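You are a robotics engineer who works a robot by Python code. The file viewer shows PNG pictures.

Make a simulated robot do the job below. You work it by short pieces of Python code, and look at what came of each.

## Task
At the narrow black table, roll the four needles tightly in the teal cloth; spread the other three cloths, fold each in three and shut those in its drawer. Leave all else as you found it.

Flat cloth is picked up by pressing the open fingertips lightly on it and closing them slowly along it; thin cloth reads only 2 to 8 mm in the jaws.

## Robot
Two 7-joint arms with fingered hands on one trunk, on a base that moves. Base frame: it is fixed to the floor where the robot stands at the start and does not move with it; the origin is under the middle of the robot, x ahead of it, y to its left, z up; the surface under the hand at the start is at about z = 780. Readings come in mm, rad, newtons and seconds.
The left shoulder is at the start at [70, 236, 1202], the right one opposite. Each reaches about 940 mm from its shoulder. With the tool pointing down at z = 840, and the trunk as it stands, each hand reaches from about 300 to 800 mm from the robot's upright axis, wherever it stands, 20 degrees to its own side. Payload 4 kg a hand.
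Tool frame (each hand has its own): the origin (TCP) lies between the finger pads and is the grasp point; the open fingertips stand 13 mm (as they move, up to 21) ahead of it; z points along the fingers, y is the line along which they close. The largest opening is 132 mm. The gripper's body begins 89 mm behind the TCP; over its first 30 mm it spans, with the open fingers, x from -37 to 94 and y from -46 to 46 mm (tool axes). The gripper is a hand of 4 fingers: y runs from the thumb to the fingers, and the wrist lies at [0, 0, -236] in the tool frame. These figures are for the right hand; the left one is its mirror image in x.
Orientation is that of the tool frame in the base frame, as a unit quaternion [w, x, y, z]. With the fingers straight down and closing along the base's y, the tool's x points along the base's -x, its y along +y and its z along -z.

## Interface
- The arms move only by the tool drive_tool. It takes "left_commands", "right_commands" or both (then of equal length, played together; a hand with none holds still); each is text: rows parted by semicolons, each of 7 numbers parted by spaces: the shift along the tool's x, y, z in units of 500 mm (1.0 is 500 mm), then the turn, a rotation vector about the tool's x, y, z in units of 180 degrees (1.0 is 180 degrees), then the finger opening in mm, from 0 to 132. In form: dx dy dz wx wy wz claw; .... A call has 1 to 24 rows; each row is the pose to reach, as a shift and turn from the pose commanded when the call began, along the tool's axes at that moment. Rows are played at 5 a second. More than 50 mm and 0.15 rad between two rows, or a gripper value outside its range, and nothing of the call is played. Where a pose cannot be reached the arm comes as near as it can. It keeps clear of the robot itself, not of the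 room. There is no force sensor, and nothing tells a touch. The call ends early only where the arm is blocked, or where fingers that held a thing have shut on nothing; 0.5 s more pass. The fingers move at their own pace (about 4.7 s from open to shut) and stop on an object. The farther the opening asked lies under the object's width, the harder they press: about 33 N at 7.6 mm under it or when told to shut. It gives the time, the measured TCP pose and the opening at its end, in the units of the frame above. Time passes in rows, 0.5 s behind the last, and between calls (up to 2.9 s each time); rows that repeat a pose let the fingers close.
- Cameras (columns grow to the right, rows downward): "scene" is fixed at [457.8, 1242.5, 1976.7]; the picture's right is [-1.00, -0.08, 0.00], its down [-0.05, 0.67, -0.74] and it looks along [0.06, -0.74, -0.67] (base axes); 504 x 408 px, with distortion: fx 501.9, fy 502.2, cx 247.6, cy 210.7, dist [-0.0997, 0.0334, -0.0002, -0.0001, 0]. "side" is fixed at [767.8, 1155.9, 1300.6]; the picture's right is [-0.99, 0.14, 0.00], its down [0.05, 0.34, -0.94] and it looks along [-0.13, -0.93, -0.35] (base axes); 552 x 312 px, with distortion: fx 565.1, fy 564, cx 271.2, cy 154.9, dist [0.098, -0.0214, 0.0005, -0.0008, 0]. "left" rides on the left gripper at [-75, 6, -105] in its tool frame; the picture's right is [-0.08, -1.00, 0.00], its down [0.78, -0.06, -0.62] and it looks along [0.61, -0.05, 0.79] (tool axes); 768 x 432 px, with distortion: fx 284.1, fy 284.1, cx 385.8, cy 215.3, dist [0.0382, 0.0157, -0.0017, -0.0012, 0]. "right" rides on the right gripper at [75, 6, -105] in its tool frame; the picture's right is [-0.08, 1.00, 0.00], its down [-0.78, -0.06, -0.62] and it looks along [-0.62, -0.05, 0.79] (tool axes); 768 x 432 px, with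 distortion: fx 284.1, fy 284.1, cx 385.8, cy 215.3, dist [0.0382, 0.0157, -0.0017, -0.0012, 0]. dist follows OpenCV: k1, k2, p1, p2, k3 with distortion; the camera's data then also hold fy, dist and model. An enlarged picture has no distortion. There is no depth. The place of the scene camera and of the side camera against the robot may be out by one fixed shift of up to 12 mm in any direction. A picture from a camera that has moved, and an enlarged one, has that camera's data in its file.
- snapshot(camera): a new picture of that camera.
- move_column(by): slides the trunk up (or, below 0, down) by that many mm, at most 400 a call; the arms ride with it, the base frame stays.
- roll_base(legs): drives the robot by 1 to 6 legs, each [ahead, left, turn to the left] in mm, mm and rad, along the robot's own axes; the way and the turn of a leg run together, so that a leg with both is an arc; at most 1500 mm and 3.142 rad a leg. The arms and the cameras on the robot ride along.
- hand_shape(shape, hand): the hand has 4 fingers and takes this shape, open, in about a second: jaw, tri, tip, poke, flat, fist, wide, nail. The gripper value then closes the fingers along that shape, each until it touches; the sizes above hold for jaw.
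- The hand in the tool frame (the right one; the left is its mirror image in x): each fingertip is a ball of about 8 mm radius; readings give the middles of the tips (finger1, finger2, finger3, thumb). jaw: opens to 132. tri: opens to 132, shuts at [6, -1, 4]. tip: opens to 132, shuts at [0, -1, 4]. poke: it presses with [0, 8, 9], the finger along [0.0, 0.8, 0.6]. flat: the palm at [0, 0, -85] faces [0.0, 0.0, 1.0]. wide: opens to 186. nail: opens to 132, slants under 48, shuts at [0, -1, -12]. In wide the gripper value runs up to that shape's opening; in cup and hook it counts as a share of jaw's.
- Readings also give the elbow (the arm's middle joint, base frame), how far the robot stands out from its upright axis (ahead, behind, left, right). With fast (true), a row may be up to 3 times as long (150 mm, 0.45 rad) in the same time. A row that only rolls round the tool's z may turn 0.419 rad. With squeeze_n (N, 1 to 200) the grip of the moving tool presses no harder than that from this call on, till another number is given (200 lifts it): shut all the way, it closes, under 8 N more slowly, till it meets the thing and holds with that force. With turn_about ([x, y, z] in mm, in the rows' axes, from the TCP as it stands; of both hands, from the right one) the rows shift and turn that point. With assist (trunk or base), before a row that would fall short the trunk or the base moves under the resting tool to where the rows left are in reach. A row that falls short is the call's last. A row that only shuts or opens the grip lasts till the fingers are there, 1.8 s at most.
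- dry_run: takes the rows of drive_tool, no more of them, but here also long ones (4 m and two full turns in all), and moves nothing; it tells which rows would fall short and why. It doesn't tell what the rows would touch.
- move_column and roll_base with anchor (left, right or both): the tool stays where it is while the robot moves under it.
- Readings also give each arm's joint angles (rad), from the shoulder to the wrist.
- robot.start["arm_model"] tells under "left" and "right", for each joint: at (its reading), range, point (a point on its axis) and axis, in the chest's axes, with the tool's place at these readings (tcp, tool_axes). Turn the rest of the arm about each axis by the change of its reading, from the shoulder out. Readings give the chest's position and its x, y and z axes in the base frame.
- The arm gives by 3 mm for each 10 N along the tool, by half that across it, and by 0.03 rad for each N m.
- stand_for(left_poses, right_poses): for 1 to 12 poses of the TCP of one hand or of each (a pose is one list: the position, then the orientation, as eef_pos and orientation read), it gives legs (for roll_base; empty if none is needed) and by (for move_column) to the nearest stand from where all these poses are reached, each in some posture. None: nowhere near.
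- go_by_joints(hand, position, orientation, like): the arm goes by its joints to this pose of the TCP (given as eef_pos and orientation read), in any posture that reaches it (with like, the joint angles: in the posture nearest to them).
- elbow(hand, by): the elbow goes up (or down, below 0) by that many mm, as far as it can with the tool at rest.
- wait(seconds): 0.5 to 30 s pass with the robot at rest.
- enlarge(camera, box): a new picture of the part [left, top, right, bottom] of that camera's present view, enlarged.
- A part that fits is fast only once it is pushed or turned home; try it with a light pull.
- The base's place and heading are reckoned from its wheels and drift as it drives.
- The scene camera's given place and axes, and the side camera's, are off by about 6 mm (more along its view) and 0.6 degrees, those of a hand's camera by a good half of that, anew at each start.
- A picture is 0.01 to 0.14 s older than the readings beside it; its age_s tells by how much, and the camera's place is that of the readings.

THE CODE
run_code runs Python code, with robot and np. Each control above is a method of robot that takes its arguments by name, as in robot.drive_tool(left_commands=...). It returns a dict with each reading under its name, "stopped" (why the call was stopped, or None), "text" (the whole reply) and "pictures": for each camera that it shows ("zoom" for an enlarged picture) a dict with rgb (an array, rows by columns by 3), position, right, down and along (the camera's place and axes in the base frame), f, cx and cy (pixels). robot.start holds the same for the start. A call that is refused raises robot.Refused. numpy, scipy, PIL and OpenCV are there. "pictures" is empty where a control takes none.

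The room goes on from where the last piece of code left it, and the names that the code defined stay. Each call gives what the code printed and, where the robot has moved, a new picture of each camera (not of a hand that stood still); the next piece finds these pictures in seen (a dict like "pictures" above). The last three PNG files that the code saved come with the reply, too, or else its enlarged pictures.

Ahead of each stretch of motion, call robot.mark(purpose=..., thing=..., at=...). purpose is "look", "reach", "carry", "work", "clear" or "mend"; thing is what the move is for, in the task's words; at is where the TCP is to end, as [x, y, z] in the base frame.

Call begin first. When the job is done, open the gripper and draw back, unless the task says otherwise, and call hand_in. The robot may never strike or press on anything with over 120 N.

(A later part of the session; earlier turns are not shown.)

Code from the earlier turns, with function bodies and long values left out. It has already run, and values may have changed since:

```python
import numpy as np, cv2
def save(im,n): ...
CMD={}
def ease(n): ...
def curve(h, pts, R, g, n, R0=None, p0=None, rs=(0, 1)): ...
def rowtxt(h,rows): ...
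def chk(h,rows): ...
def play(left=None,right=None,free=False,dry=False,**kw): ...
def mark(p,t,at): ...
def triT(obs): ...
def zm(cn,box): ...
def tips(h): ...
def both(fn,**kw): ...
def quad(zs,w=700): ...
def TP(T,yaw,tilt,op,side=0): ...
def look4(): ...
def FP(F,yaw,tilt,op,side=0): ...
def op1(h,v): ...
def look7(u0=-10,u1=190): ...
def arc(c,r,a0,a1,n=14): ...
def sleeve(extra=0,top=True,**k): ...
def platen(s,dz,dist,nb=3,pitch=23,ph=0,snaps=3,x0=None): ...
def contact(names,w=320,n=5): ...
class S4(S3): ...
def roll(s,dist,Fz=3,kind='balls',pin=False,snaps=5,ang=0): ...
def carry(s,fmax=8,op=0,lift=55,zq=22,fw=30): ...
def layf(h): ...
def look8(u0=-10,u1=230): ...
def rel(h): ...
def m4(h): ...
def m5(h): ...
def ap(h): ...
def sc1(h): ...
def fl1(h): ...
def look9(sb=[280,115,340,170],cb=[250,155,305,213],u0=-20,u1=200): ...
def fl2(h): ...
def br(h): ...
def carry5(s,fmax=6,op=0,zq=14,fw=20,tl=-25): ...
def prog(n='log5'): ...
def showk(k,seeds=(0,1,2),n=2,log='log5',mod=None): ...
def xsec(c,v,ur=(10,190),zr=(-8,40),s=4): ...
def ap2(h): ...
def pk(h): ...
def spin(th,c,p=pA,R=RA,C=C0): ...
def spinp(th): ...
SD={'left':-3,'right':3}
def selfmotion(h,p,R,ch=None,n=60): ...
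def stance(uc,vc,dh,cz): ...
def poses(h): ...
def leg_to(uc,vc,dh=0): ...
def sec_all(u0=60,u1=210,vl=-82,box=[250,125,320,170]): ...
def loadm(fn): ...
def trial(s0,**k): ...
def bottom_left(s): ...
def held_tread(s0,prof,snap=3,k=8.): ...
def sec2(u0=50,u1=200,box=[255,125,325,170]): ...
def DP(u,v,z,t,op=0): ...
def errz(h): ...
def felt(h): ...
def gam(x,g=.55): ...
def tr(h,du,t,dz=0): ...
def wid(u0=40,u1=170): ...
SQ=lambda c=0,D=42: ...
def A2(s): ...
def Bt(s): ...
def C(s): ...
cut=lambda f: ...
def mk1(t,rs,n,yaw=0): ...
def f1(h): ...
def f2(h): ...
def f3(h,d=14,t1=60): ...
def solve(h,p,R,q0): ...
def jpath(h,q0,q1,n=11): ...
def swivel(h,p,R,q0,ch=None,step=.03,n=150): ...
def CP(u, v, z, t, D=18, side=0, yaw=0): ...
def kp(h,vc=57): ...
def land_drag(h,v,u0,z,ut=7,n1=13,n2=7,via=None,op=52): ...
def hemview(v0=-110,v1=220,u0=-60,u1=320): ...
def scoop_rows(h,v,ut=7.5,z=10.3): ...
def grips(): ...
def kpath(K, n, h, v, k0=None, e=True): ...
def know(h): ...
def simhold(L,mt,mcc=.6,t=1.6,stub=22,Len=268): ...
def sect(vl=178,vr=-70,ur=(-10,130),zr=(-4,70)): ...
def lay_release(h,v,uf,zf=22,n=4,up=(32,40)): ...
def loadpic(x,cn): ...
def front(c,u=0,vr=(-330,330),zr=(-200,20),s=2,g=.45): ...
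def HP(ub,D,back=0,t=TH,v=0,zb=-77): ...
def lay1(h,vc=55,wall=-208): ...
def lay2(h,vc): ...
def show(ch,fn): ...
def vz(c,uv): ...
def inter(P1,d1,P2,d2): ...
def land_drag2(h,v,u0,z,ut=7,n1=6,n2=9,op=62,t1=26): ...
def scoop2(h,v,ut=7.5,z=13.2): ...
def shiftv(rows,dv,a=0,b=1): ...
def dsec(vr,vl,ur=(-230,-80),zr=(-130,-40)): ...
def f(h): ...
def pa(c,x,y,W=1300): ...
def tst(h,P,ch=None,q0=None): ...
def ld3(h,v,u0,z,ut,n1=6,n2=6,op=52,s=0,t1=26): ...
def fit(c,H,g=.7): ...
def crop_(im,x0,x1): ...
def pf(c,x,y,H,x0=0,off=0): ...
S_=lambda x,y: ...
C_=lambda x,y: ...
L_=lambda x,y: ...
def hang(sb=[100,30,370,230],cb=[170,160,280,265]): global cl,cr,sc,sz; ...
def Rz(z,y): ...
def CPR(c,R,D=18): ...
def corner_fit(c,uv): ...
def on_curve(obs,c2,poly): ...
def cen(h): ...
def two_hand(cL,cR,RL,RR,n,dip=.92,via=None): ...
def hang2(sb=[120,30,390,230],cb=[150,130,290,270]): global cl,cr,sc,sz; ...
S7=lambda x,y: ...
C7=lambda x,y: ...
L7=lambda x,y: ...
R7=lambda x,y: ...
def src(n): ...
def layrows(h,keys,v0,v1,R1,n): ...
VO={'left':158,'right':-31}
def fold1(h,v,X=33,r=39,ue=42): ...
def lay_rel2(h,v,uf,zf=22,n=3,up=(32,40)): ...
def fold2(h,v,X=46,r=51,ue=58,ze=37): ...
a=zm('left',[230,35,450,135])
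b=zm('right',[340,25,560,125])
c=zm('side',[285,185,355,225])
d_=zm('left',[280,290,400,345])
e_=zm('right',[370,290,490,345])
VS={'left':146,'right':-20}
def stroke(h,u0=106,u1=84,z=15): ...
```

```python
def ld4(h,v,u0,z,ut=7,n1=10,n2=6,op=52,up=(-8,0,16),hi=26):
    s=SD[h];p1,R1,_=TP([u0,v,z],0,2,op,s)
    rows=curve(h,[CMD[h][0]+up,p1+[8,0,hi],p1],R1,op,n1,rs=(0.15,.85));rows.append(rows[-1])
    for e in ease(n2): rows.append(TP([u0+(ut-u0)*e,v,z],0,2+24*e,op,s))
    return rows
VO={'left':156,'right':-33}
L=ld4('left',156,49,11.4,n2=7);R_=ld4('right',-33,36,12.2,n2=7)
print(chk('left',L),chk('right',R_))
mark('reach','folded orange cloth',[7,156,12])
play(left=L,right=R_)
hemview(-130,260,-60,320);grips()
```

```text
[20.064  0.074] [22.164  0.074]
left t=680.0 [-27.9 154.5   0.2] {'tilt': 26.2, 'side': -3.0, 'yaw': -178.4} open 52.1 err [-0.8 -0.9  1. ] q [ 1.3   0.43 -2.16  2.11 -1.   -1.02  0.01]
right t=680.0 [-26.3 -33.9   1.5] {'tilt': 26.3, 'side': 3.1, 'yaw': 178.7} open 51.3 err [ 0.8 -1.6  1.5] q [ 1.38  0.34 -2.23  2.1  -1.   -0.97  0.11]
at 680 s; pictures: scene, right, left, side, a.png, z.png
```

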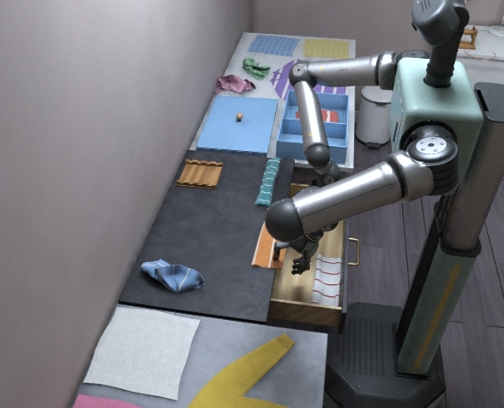

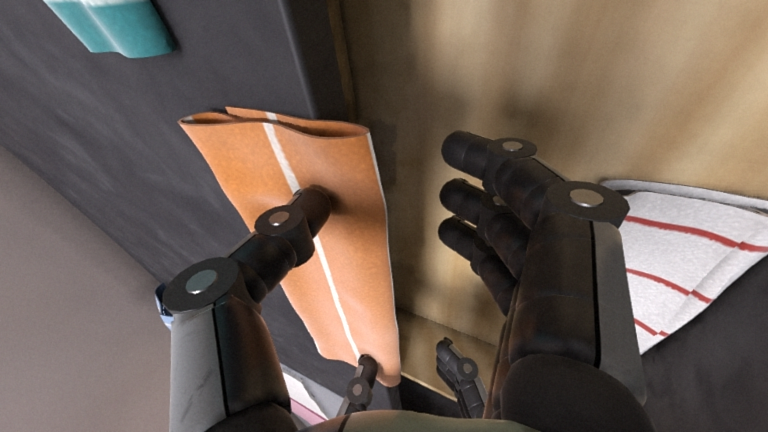

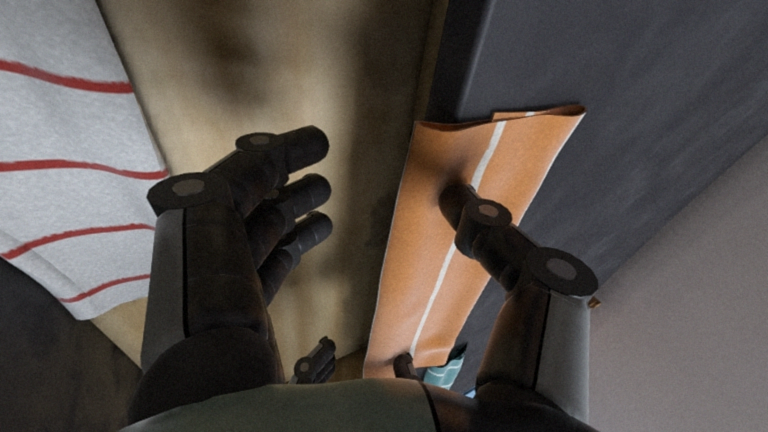

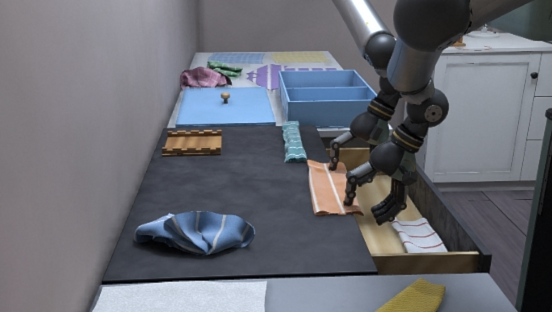

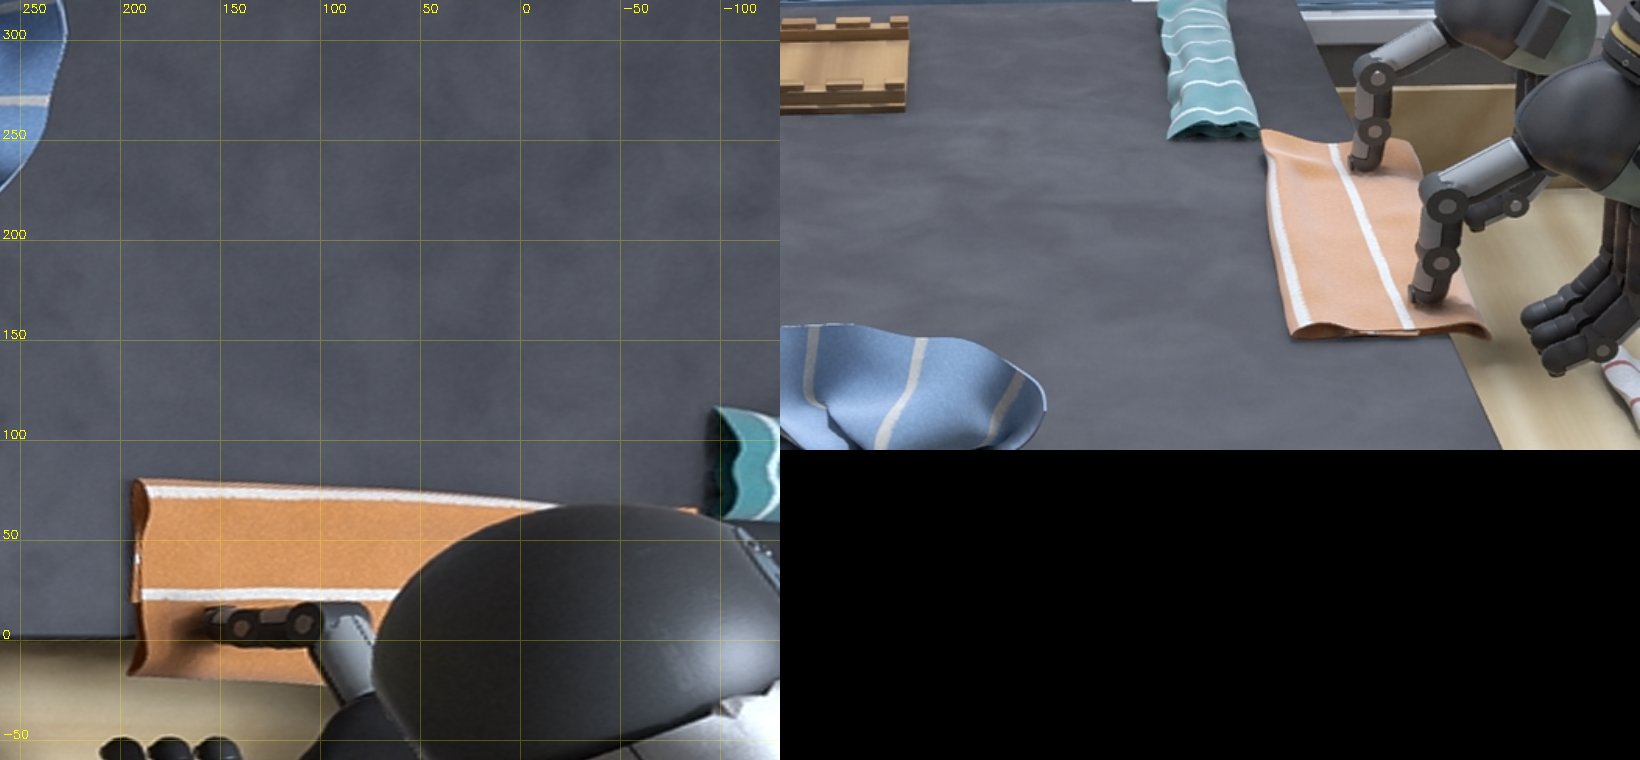

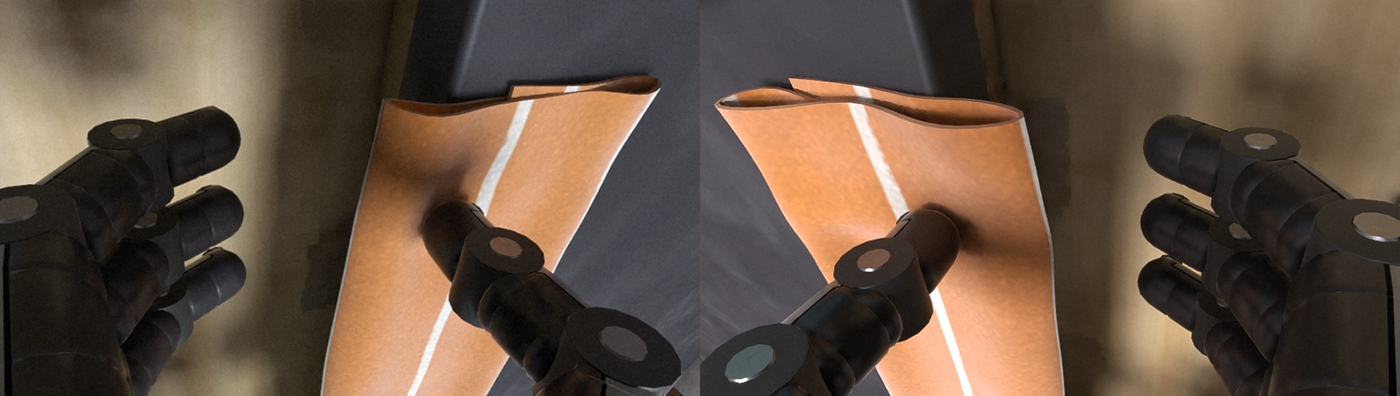

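```python
ZS={'left':11.9,'right':12.5}
mark('reach','folded orange cloth',[7,156,12])
both(lambda h:scoop_rows(h,VO[h],ut=7.0,z=ZS[h]),squeeze_n=10)
grips()
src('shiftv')
def carry(h,dv=-196):
    a=kpath([know(h),(-14,17,17,18),(-55,28,12,18),(-115,26,2,18),(-160,5,-10,18),(-172,-25,-18,18)],20,h,VO[h])
    return shiftv(a,dv,.2,.95)
L=carry('left');R_=carry('right');print(chk('left',L),chk('right',R_));print(np.round([r[0] for r in R_]))
r=robot.dry_run(left_commands=rowtxt('left',L),right_commands=rowtxt('right',R_));print(r['text'][:300])
```

```text
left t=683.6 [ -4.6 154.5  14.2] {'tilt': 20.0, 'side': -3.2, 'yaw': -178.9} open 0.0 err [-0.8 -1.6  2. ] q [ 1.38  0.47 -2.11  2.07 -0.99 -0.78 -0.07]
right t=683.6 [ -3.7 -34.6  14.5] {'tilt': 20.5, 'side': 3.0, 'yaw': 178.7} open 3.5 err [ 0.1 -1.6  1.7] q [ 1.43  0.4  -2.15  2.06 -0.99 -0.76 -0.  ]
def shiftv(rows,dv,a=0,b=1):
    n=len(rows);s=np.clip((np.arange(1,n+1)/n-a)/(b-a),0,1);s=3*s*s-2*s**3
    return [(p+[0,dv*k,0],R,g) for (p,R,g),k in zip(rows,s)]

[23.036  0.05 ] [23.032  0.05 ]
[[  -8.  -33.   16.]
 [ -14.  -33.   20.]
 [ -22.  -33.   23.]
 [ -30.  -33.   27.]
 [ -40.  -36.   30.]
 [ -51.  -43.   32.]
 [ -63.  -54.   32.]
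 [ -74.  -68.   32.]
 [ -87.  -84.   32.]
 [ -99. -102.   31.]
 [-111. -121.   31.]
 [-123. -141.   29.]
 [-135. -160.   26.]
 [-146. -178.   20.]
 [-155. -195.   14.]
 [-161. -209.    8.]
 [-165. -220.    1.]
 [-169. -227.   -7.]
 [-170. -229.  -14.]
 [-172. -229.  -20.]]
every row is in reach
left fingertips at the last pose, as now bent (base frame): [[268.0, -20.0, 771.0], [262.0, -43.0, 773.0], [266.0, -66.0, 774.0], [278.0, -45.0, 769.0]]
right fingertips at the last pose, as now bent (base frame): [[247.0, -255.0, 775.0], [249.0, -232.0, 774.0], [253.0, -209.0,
at 684 s; pictures: scene, right, left, side, z.png
```

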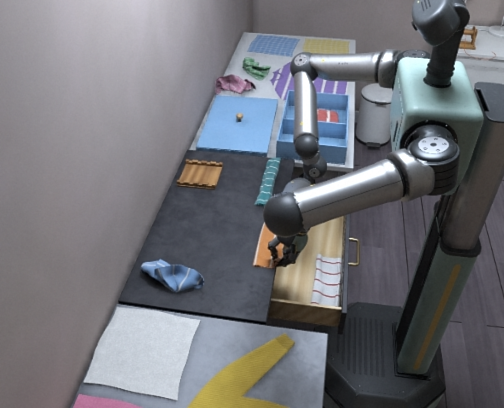

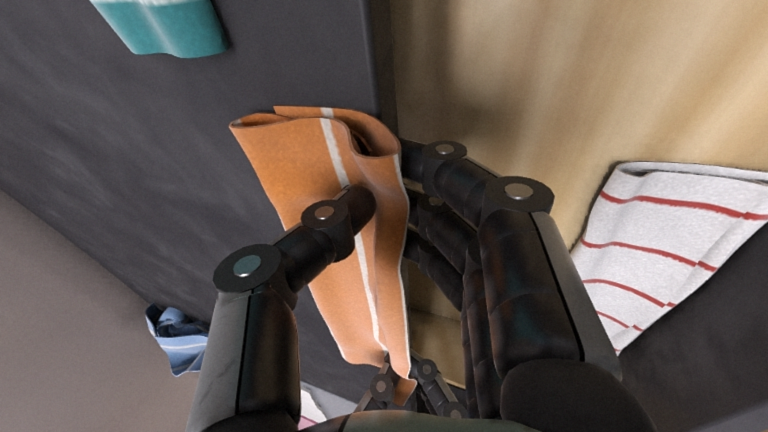

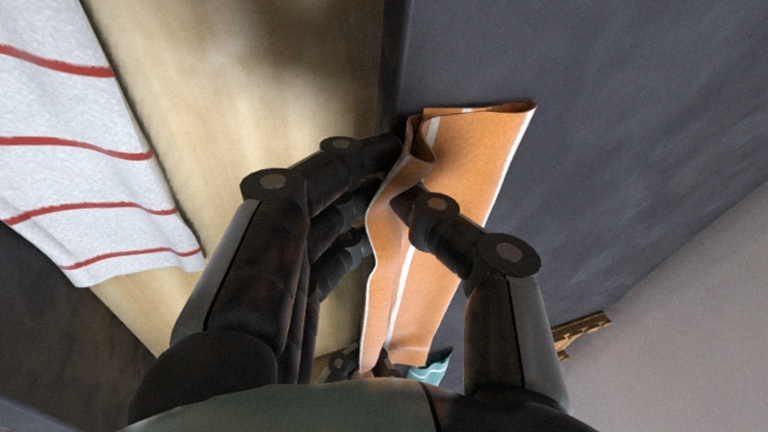

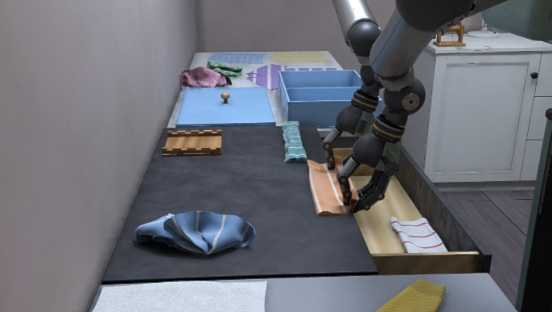

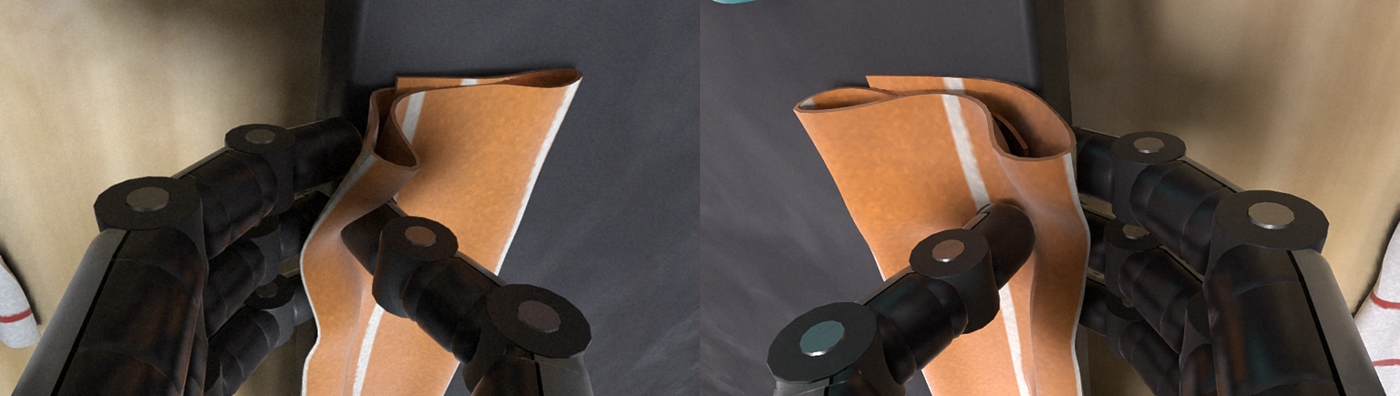

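```python
def carry(h,dv=-194):
    a=kpath([know(h),(-14,17,17,18),(-55,28,12,18),(-110,26,2,18),(-150,5,-10,18),(-163,-26,-18,18)],20,h,VO[h])
    return shiftv(a,dv,.25,.95)
mark('carry','folded orange cloth',[-163,-38,-22])
both(carry,squeeze_n=10)
VD={'left':VO['left']-194,'right':VO['right']-194}
dsec(-266,-2,ur=(-230,-80),zr=(-130,0));grips();save(fit(zm('side',[340,110,480,260]),700),'a.png')
```

```text
left t=688.7 [-162.7  -39.2  -20.4] {'tilt': -17.9, 'side': -3.1, 'yaw': 178.8} open 0.0 err [-0.1 -1.4  1. ] q [ 1.18 -0.06 -1.94  1.59 -1.16 -0.09  0.05]
right t=688.7 [-162.  -229.4  -21.6] {'tilt': -17.8, 'side': 3.4, 'yaw': -179.2} open 0.8 err [ 0.6 -2.2 -0.2] q [ 1.33  1.   -2.15  2.05 -1.03 -0.17 -0.6 ]
at 689 s; pictures: scene, right, left, side, x.png, z.png, a.png
```

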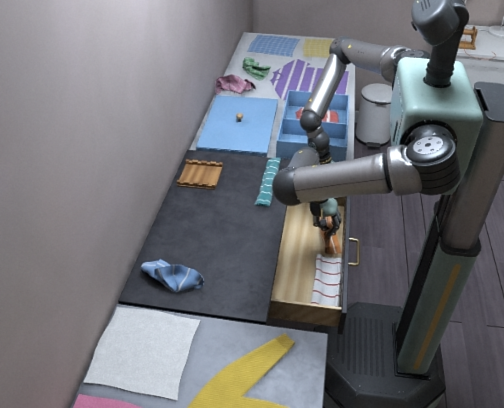

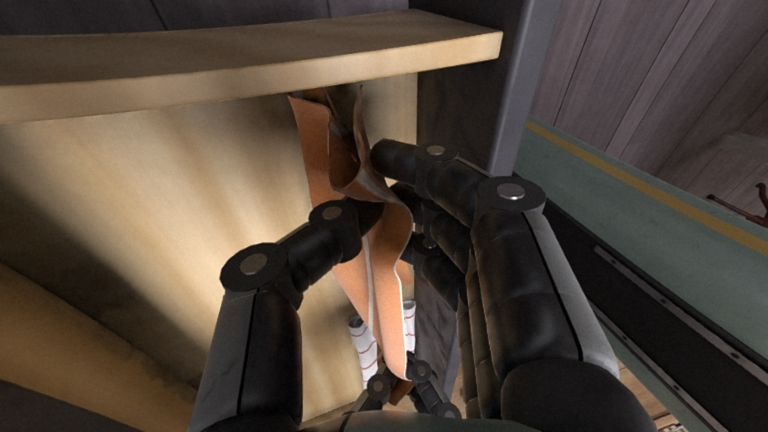

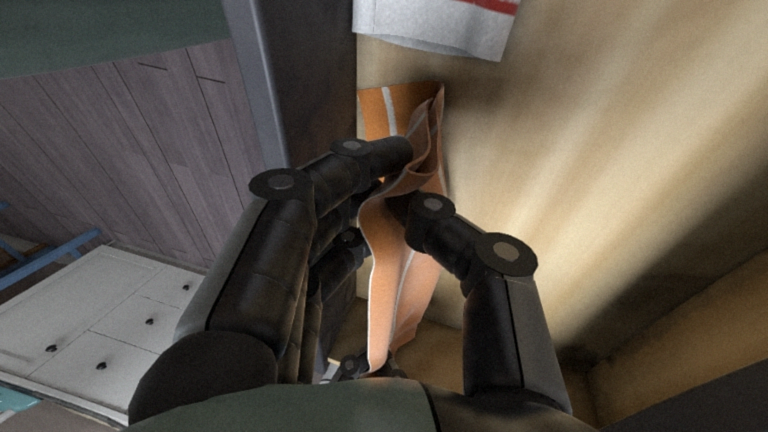

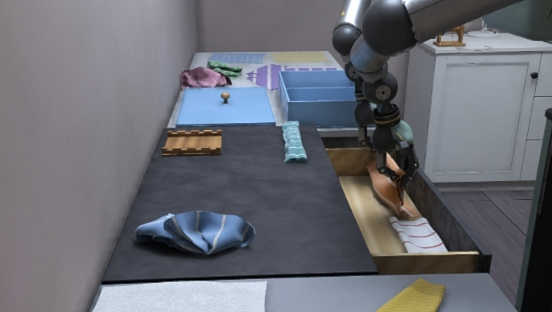

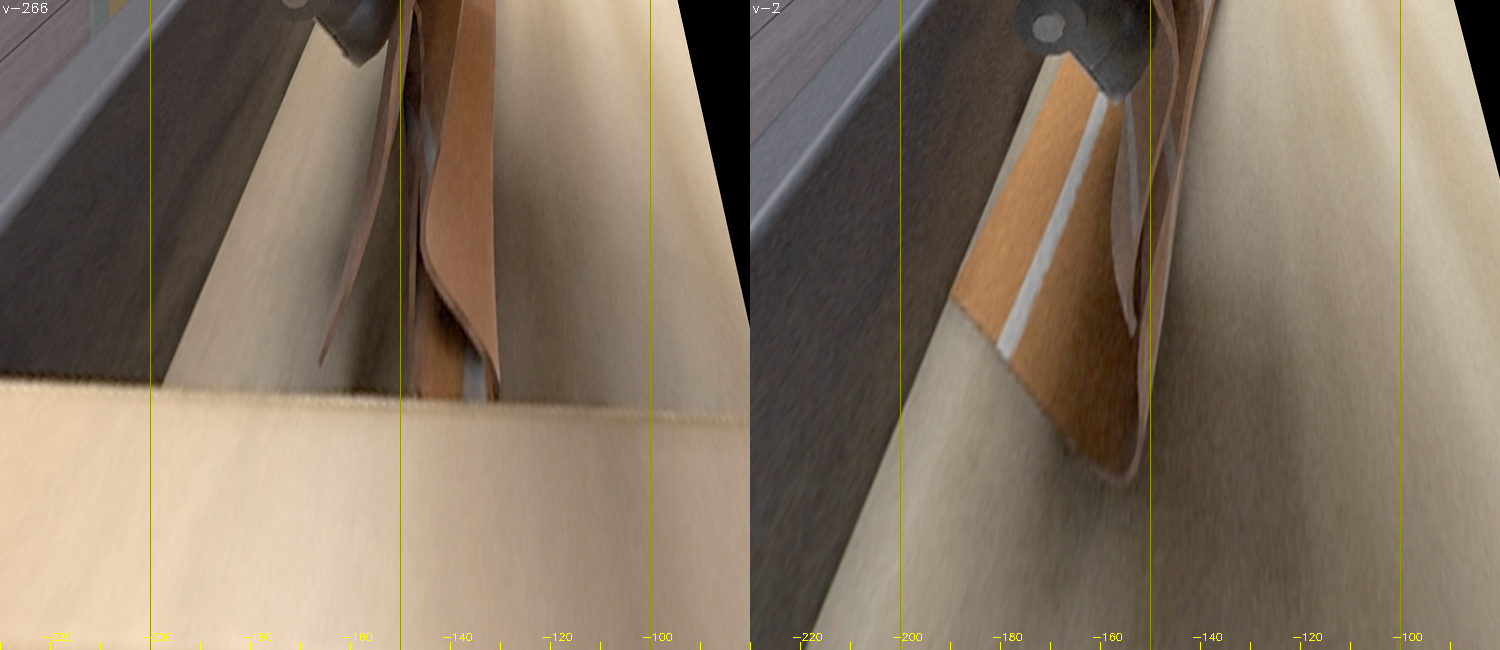

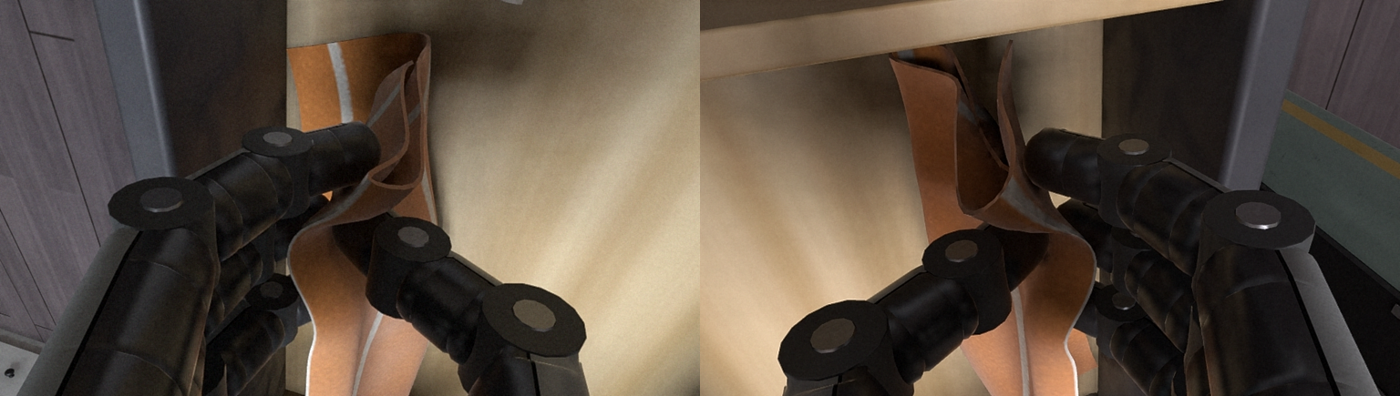

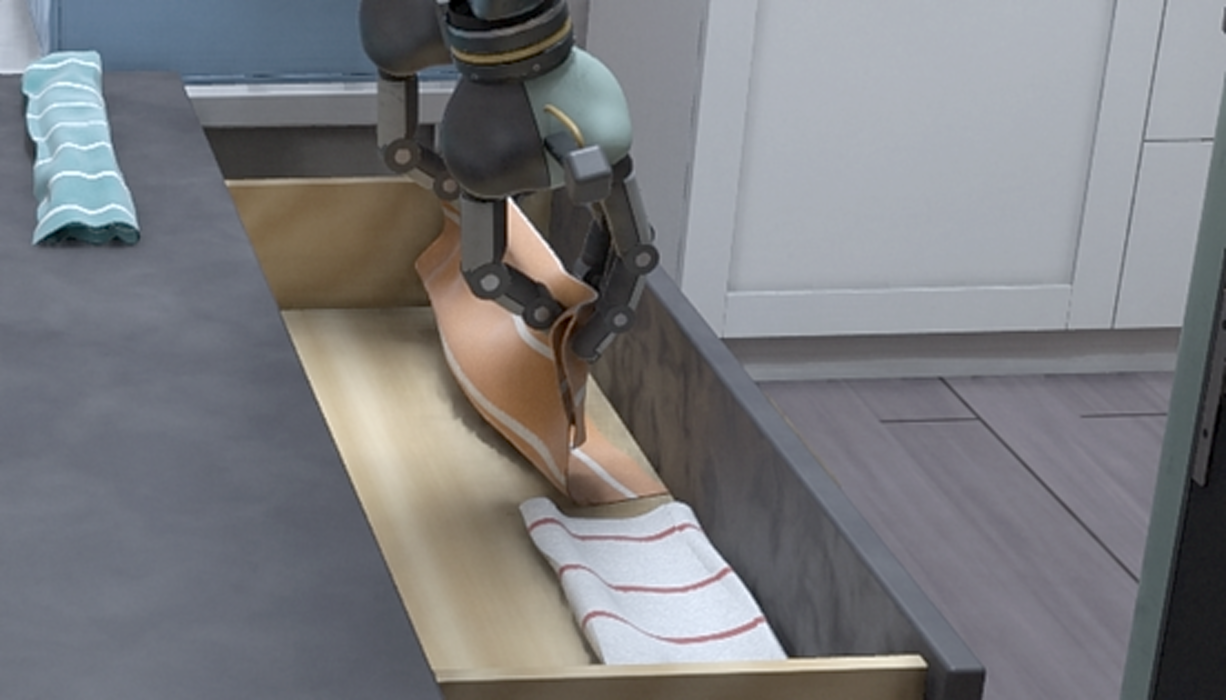

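```python
a=zm('right',[270,70,440,260]);b=zm('left',[330,70,480,380]);c=zm('scene',[300,190,360,270]);d_=zm('side',[360,150,430,230]);e_=zm('right',[320,230,440,410])
save(np.hstack([crop_(fit(a,800),.22,.78),crop_(fit(b,800),.33,.67),crop_(fit(e_,800),.33,.67)]),'a.png')
save(np.hstack([crop_(fit(c,800),.2,.8),crop_(fit(d_,800),.25,.75)]),'b.png')
```

```text
at 689 s; pictures: a.png, b.png
```

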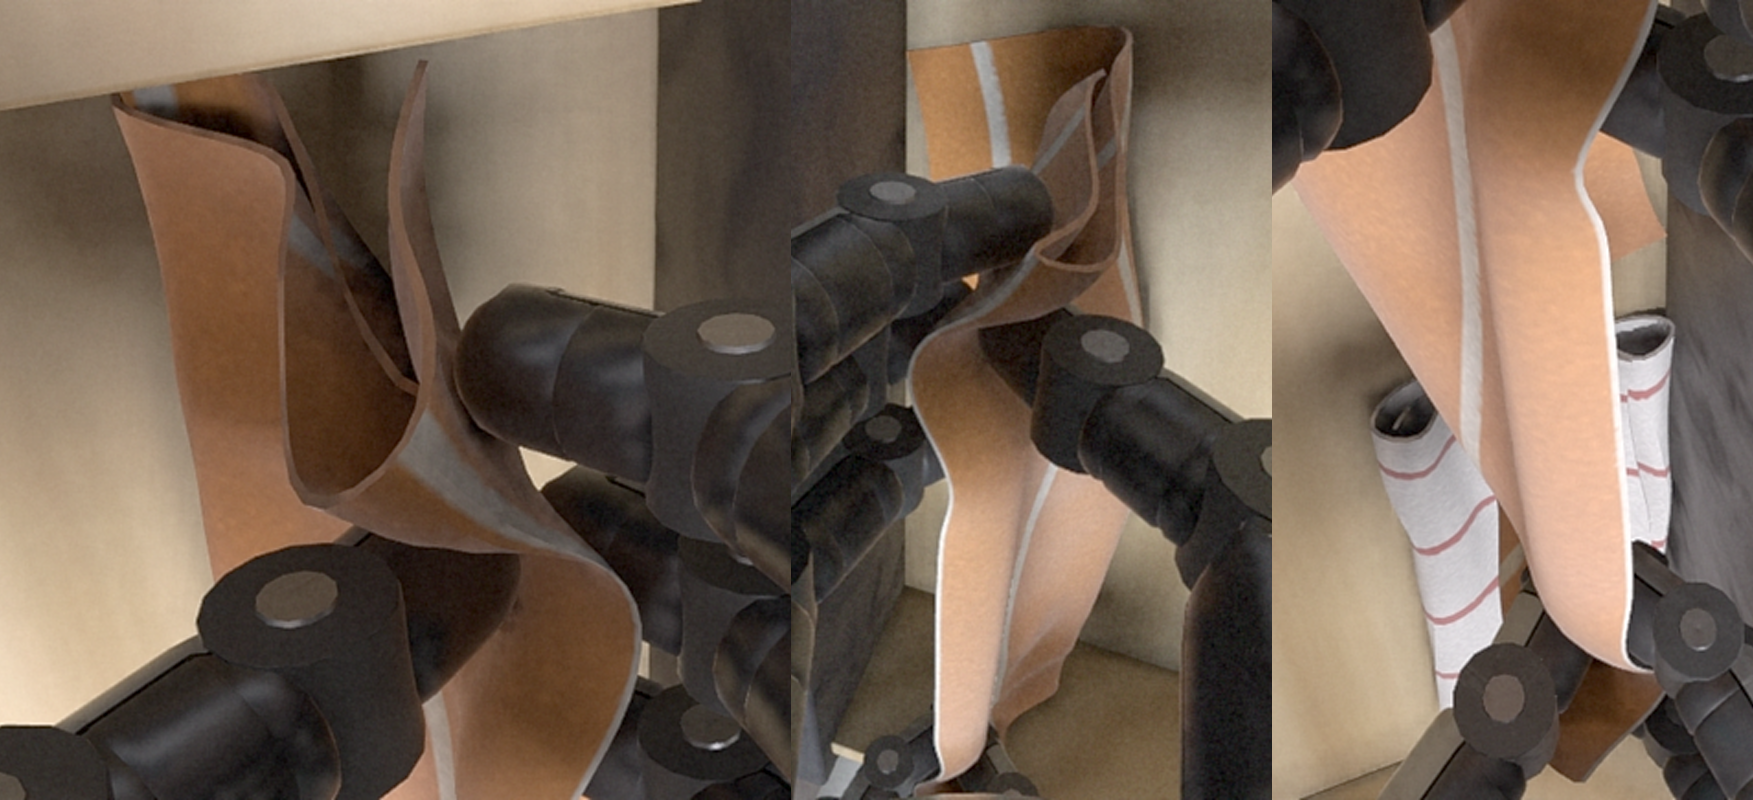

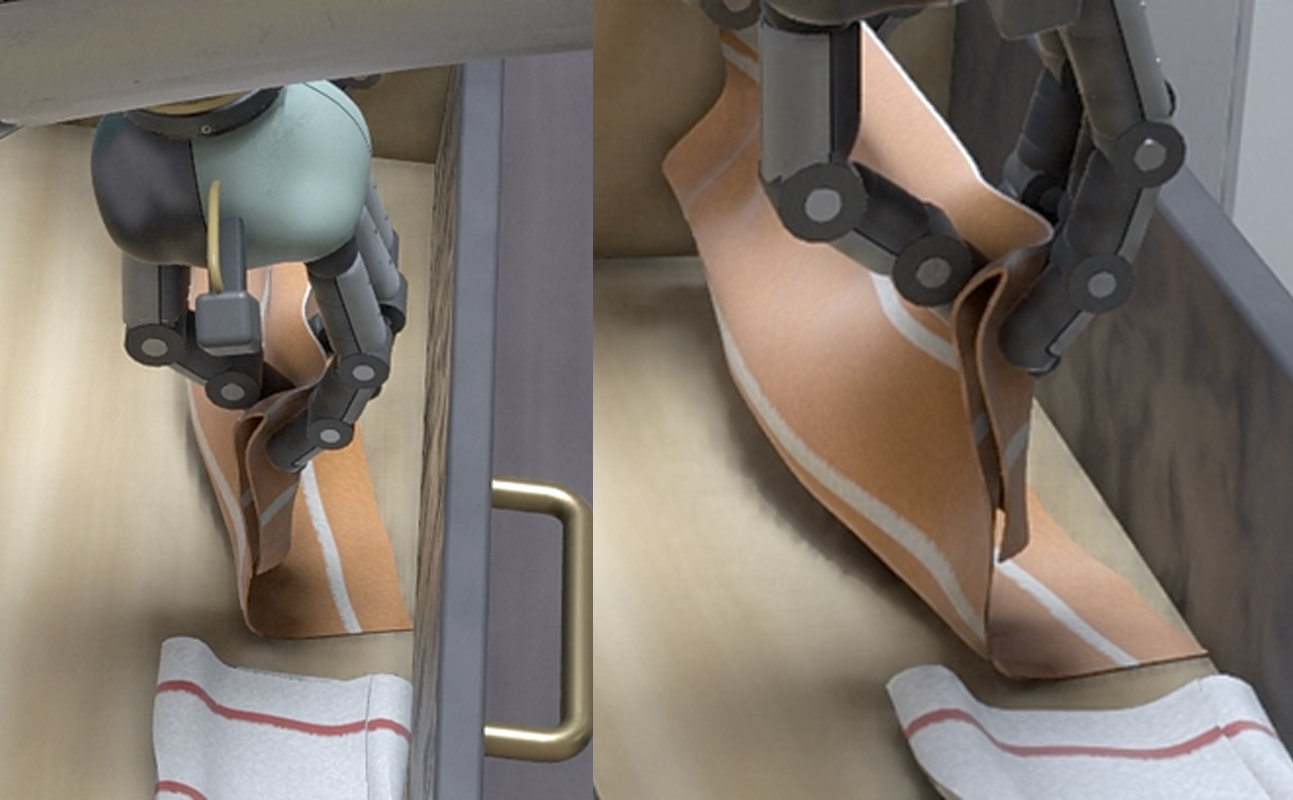

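```python
mark('mend','orange cloth, fallen flap',[-88,-227,-84])
Lr={h:kpath([know(h),(-157,-46,-18,18),(-125,-70,-13,18),(-89,-87,-8,18)],9,h,VD[h]) for h in VD}
Lr['right']+=[CP(-89,VD['right']+dv,-87,-8,D,3) for dv,D in((0,26),(0,31),(2,33),(10,33),(21,33),(30,33),(33,33))]
r=robot.dry_run(left_commands=rowtxt('left',Lr['left']),right_commands=rowtxt('right',Lr['right'][:9]));print(r['text'][:100])
if 'every row' in r['text']:
    play(**Lr,squeeze_n=10)
    a=zm('right',[250,30,600,300]);b=zm('left',[150,30,480,300]);d_=zm('side',[340,140,440,240])
    save(np.hstack([fit(a,450),fit(b,450)]),'a.png');save(fit(d_,700),'b.png')
```

```text
every row is in reach
left fingertips at the last pose, as now bent (base frame): [[356.0, -26.0, 71
left t=692.8 [-89.8 -38.6 -82.3] {'tilt': -7.9, 'side': -3.2, 'yaw': 179.3} open 0.0 err [-0.4 -0.9  0.1] q [ 1.14 -0.1  -2.03  1.37 -1.04 -0.2  -0.1 ]
right t=692.8 [ -89.1 -195.8  -82.3] {'tilt': -7.9, 'side': 2.9, 'yaw': -179.6} open 15.7 err [ 0.3 -1.6  0.1] q [ 1.22  0.83 -2.12  1.84 -0.87 -0.29 -0.65]
at 693 s; pictures: scene, right, left, side, a.png, b.png
```

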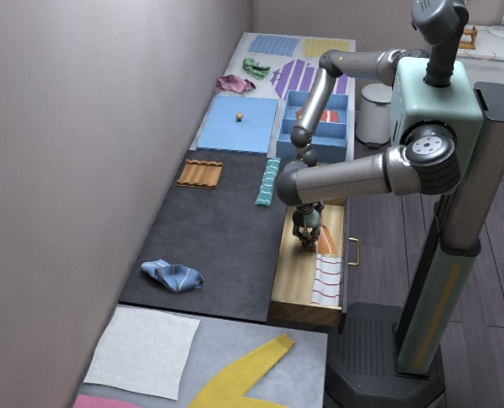

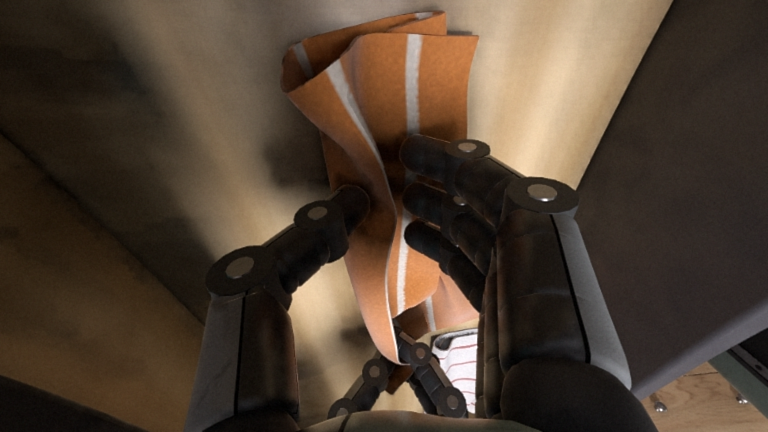

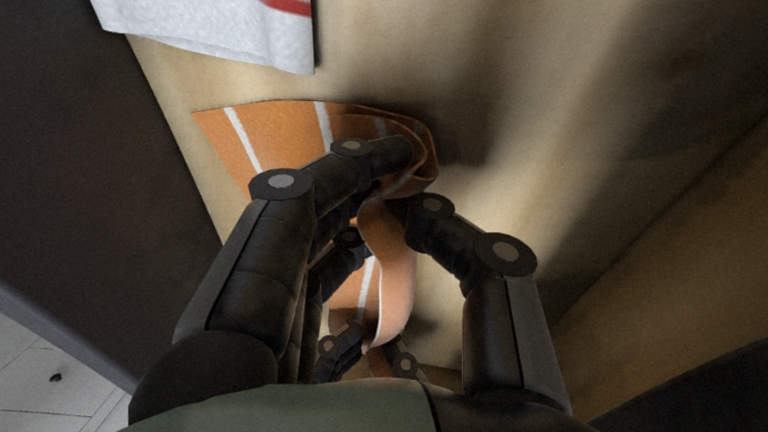

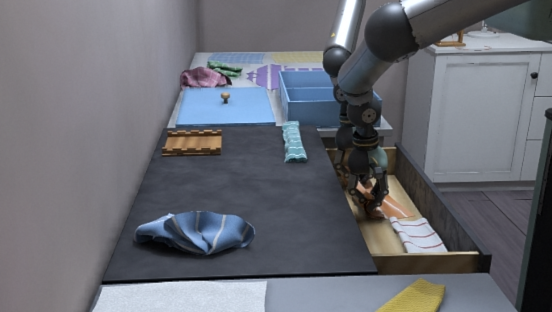

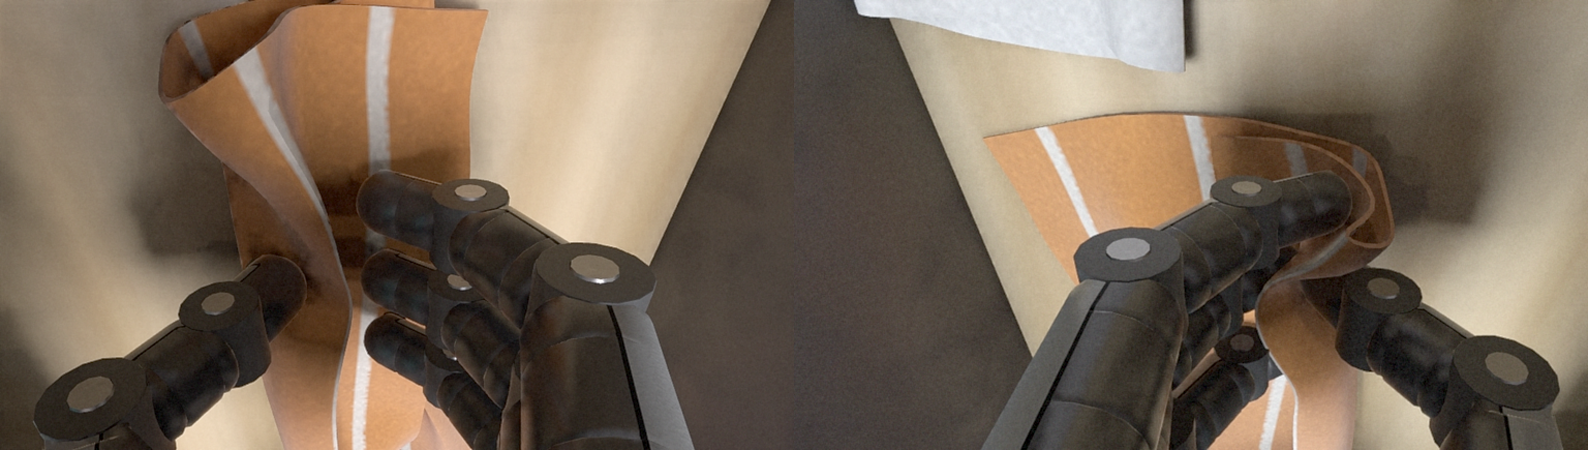

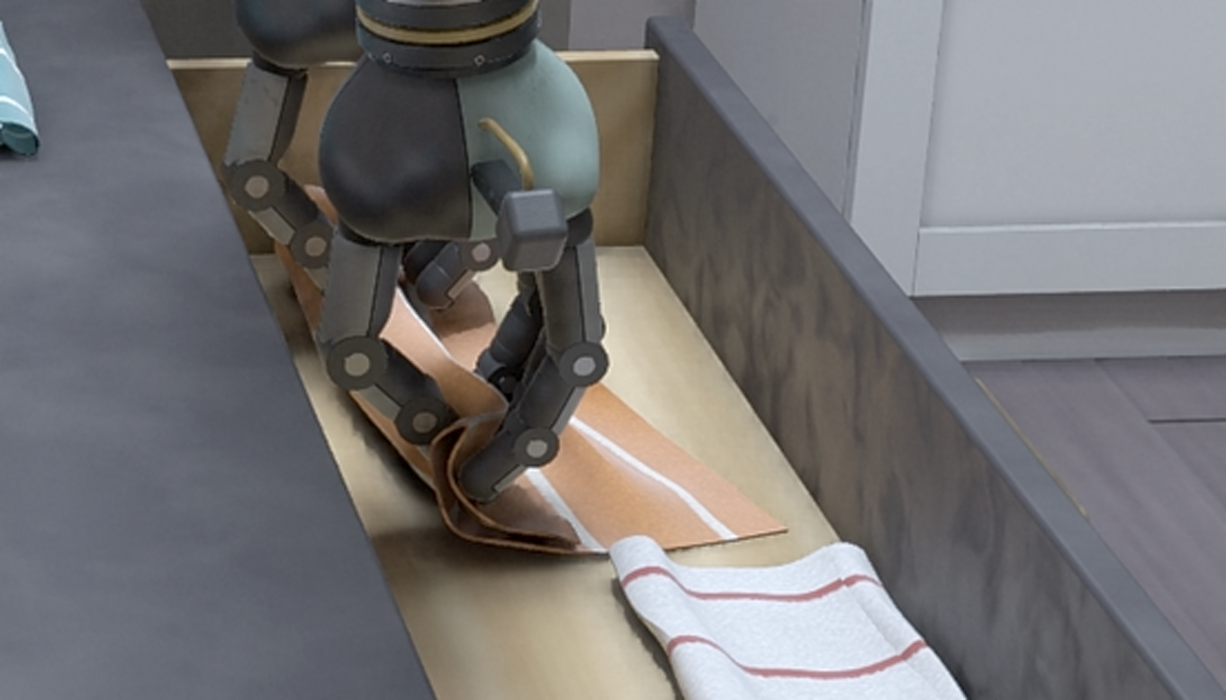

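```python
VD['right']=-194
Lr={'left':[CP(-89,VD['left'],-87,-8,18,-3)]*5,'right':[CP(-89,-194,z,-8,D,3) for z,D in((-86,28),(-84.5,23),(-83,18),(-83,18),(-83,18))]}
for h in VD:
    z0=-87 if h=='left' else -83
    Lr[h]+=kpath([(-89,z0,-8,18),(-105,-35,-8,18),(-122,42+(z0+87),-6,18)],11,h,VD[h])
mark('mend','orange cloth, fallen flap',[-122,-38,46])
play(**Lr,squeeze_n=10)
a=zm('right',[230,0,560,300]);b=zm('left',[220,0,550,300]);d_=zm('side',[330,100,440,240])
save(np.hstack([crop_(fit(a,600),.15,.85),crop_(fit(b,600),.15,.85)]),'a.png');save(fit(d_,800),'b.png')
```

```text
left t=696.6 [-122.8  -38.8   46.5] {'tilt': -6.1, 'side': -2.8, 'yaw': 179.7} open 0.0 err [-0.3 -1.1 -0.1] q [ 1.36 -0.07 -1.89  1.79 -1.24 -0.18  0.26]
right t=696.6 [-121.9 -196.5   51. ] {'tilt': -6.2, 'side': 3.1, 'yaw': -179.5} open 0.0 err [ 0.6 -2.3  0.4] q [ 1.47  1.03 -2.06  2.29 -1.13 -0.3  -0.4 ]
at 697 s; pictures: scene, right, left, side, a.png, b.png
```

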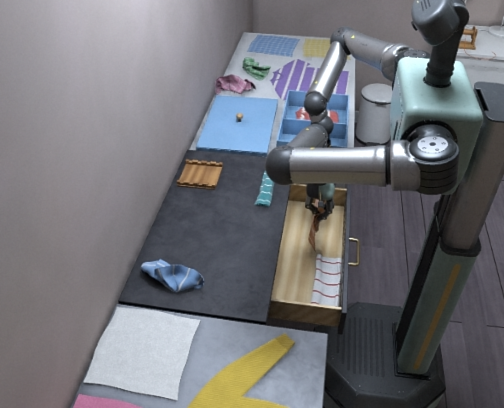

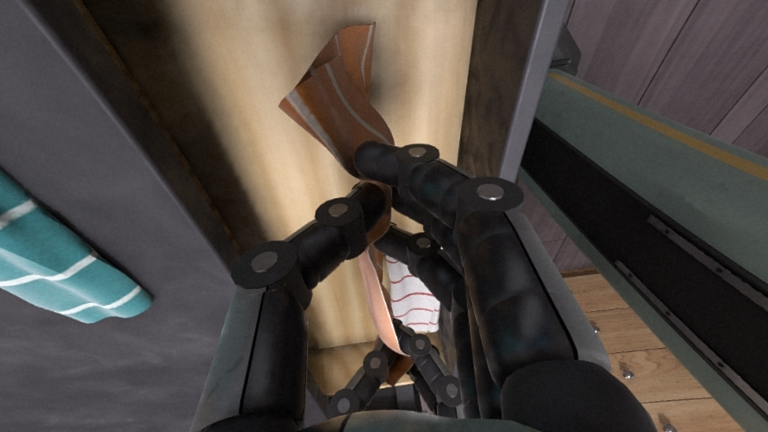

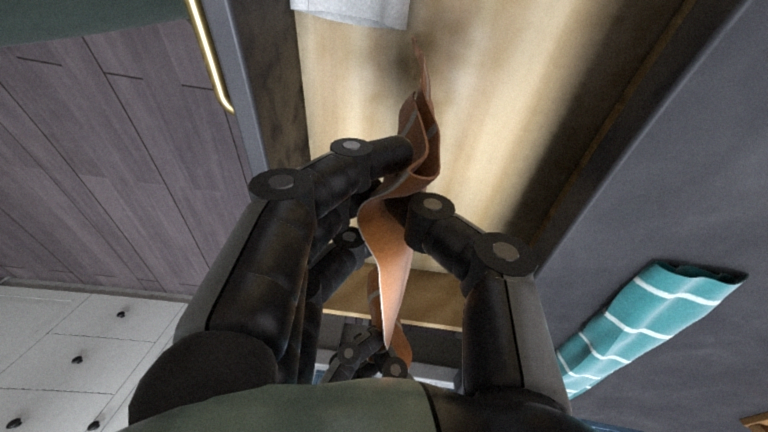

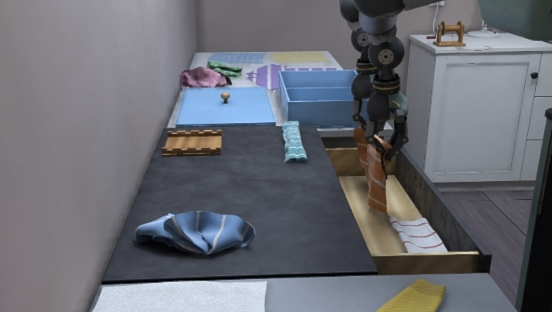

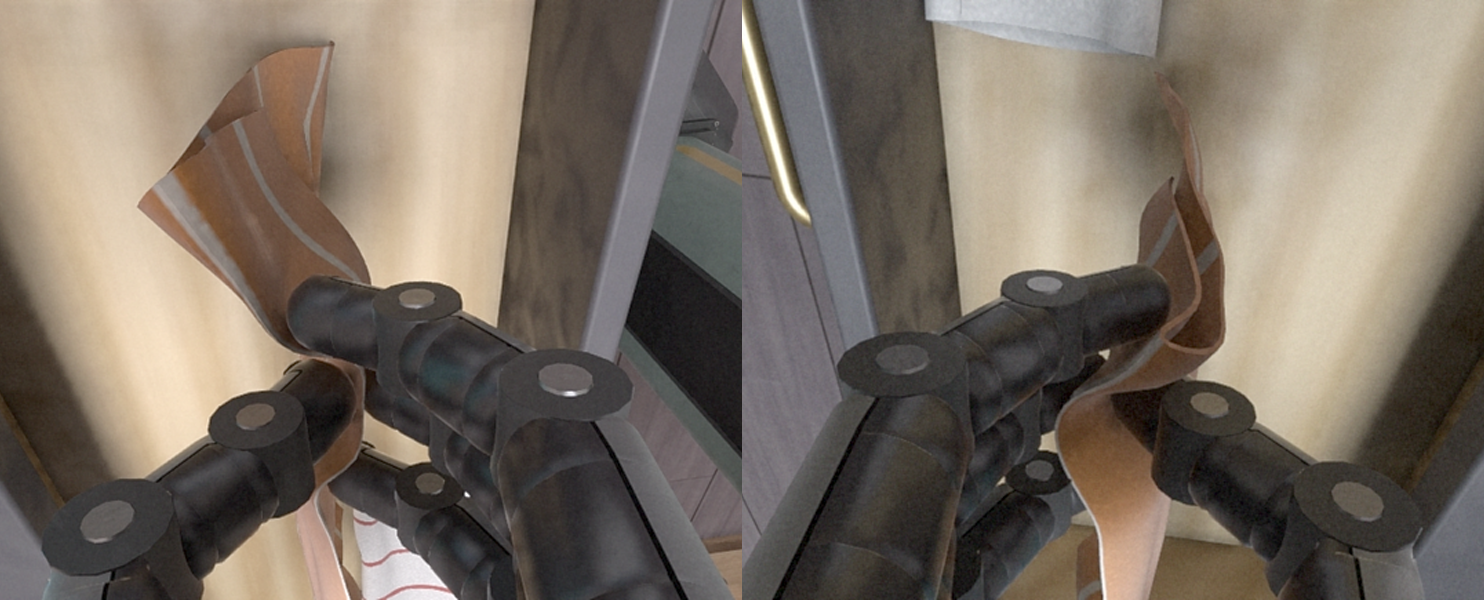

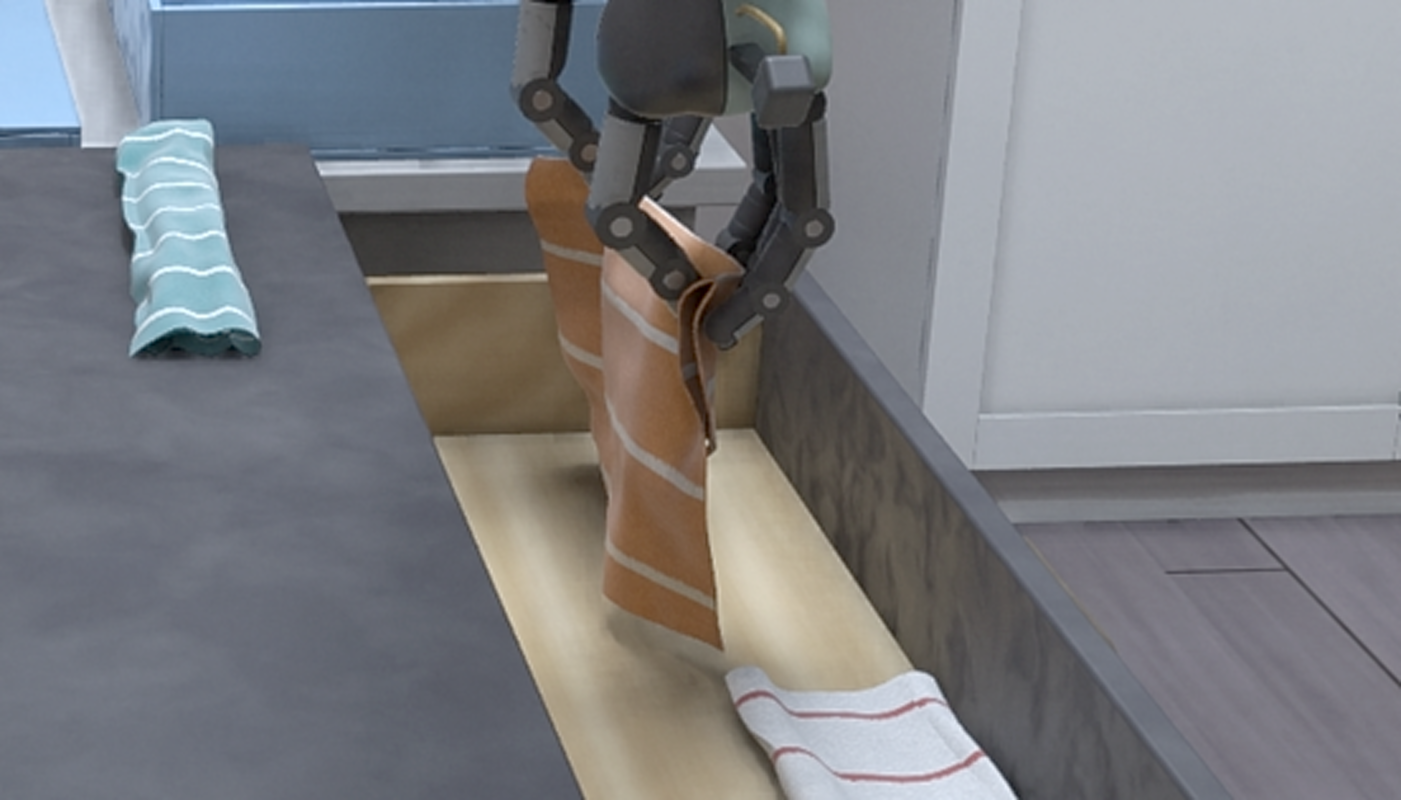

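```python
c=zm('scene',[290,185,350,265]);e_=zm('left',[340,240,440,400]);f_=zm('right',[260,5,420,150]);g_=zm('left',[370,20,470,200])
save(np.hstack([crop_(fit(c,800),.25,.75),crop_(fit(e_,800),.36,.64),crop_(fit(g_,800),.36,.64)]),'a.png');save(fit(f_,800),'b.png')
W0=crop_(fit(a,600),.15,.85).shape[1]
print('K2',triT([pf(d_,723,651,800),pf(b,1158,72,600,.15,W0)]))
print('base corner L',triT([pf(d_,712,452,800),pf(b,1173,178,600,.15,W0)]))
print('crease L',triT([pf(d_,700,285,800),pf(b,1190,350,600,.15,W0)]))
print('crease R',triT([pf(d_,535,157,800),pf(a,138,205,600,.15)]))
print(crop_(fit(c,800),.25,.75).shape,crop_(fit(e_,800),.36,.64).shape)
```

```text
K2 (array([-122.9,    6.2,  -95.5]), [0.2, 0.2])
base corner L (array([-114.1,   -3.5,   -9.7]), [0.7, 0.7])
crease L (array([-107.1,  -11.7,   59.7]), [0.2, 0.2])
crease R (array([ -85.8, -241.6,   40.9]), [0.7, 0.7])
(800, 494, 3) (800, 395, 3)
at 698 s; pictures: a.png, b.png
```

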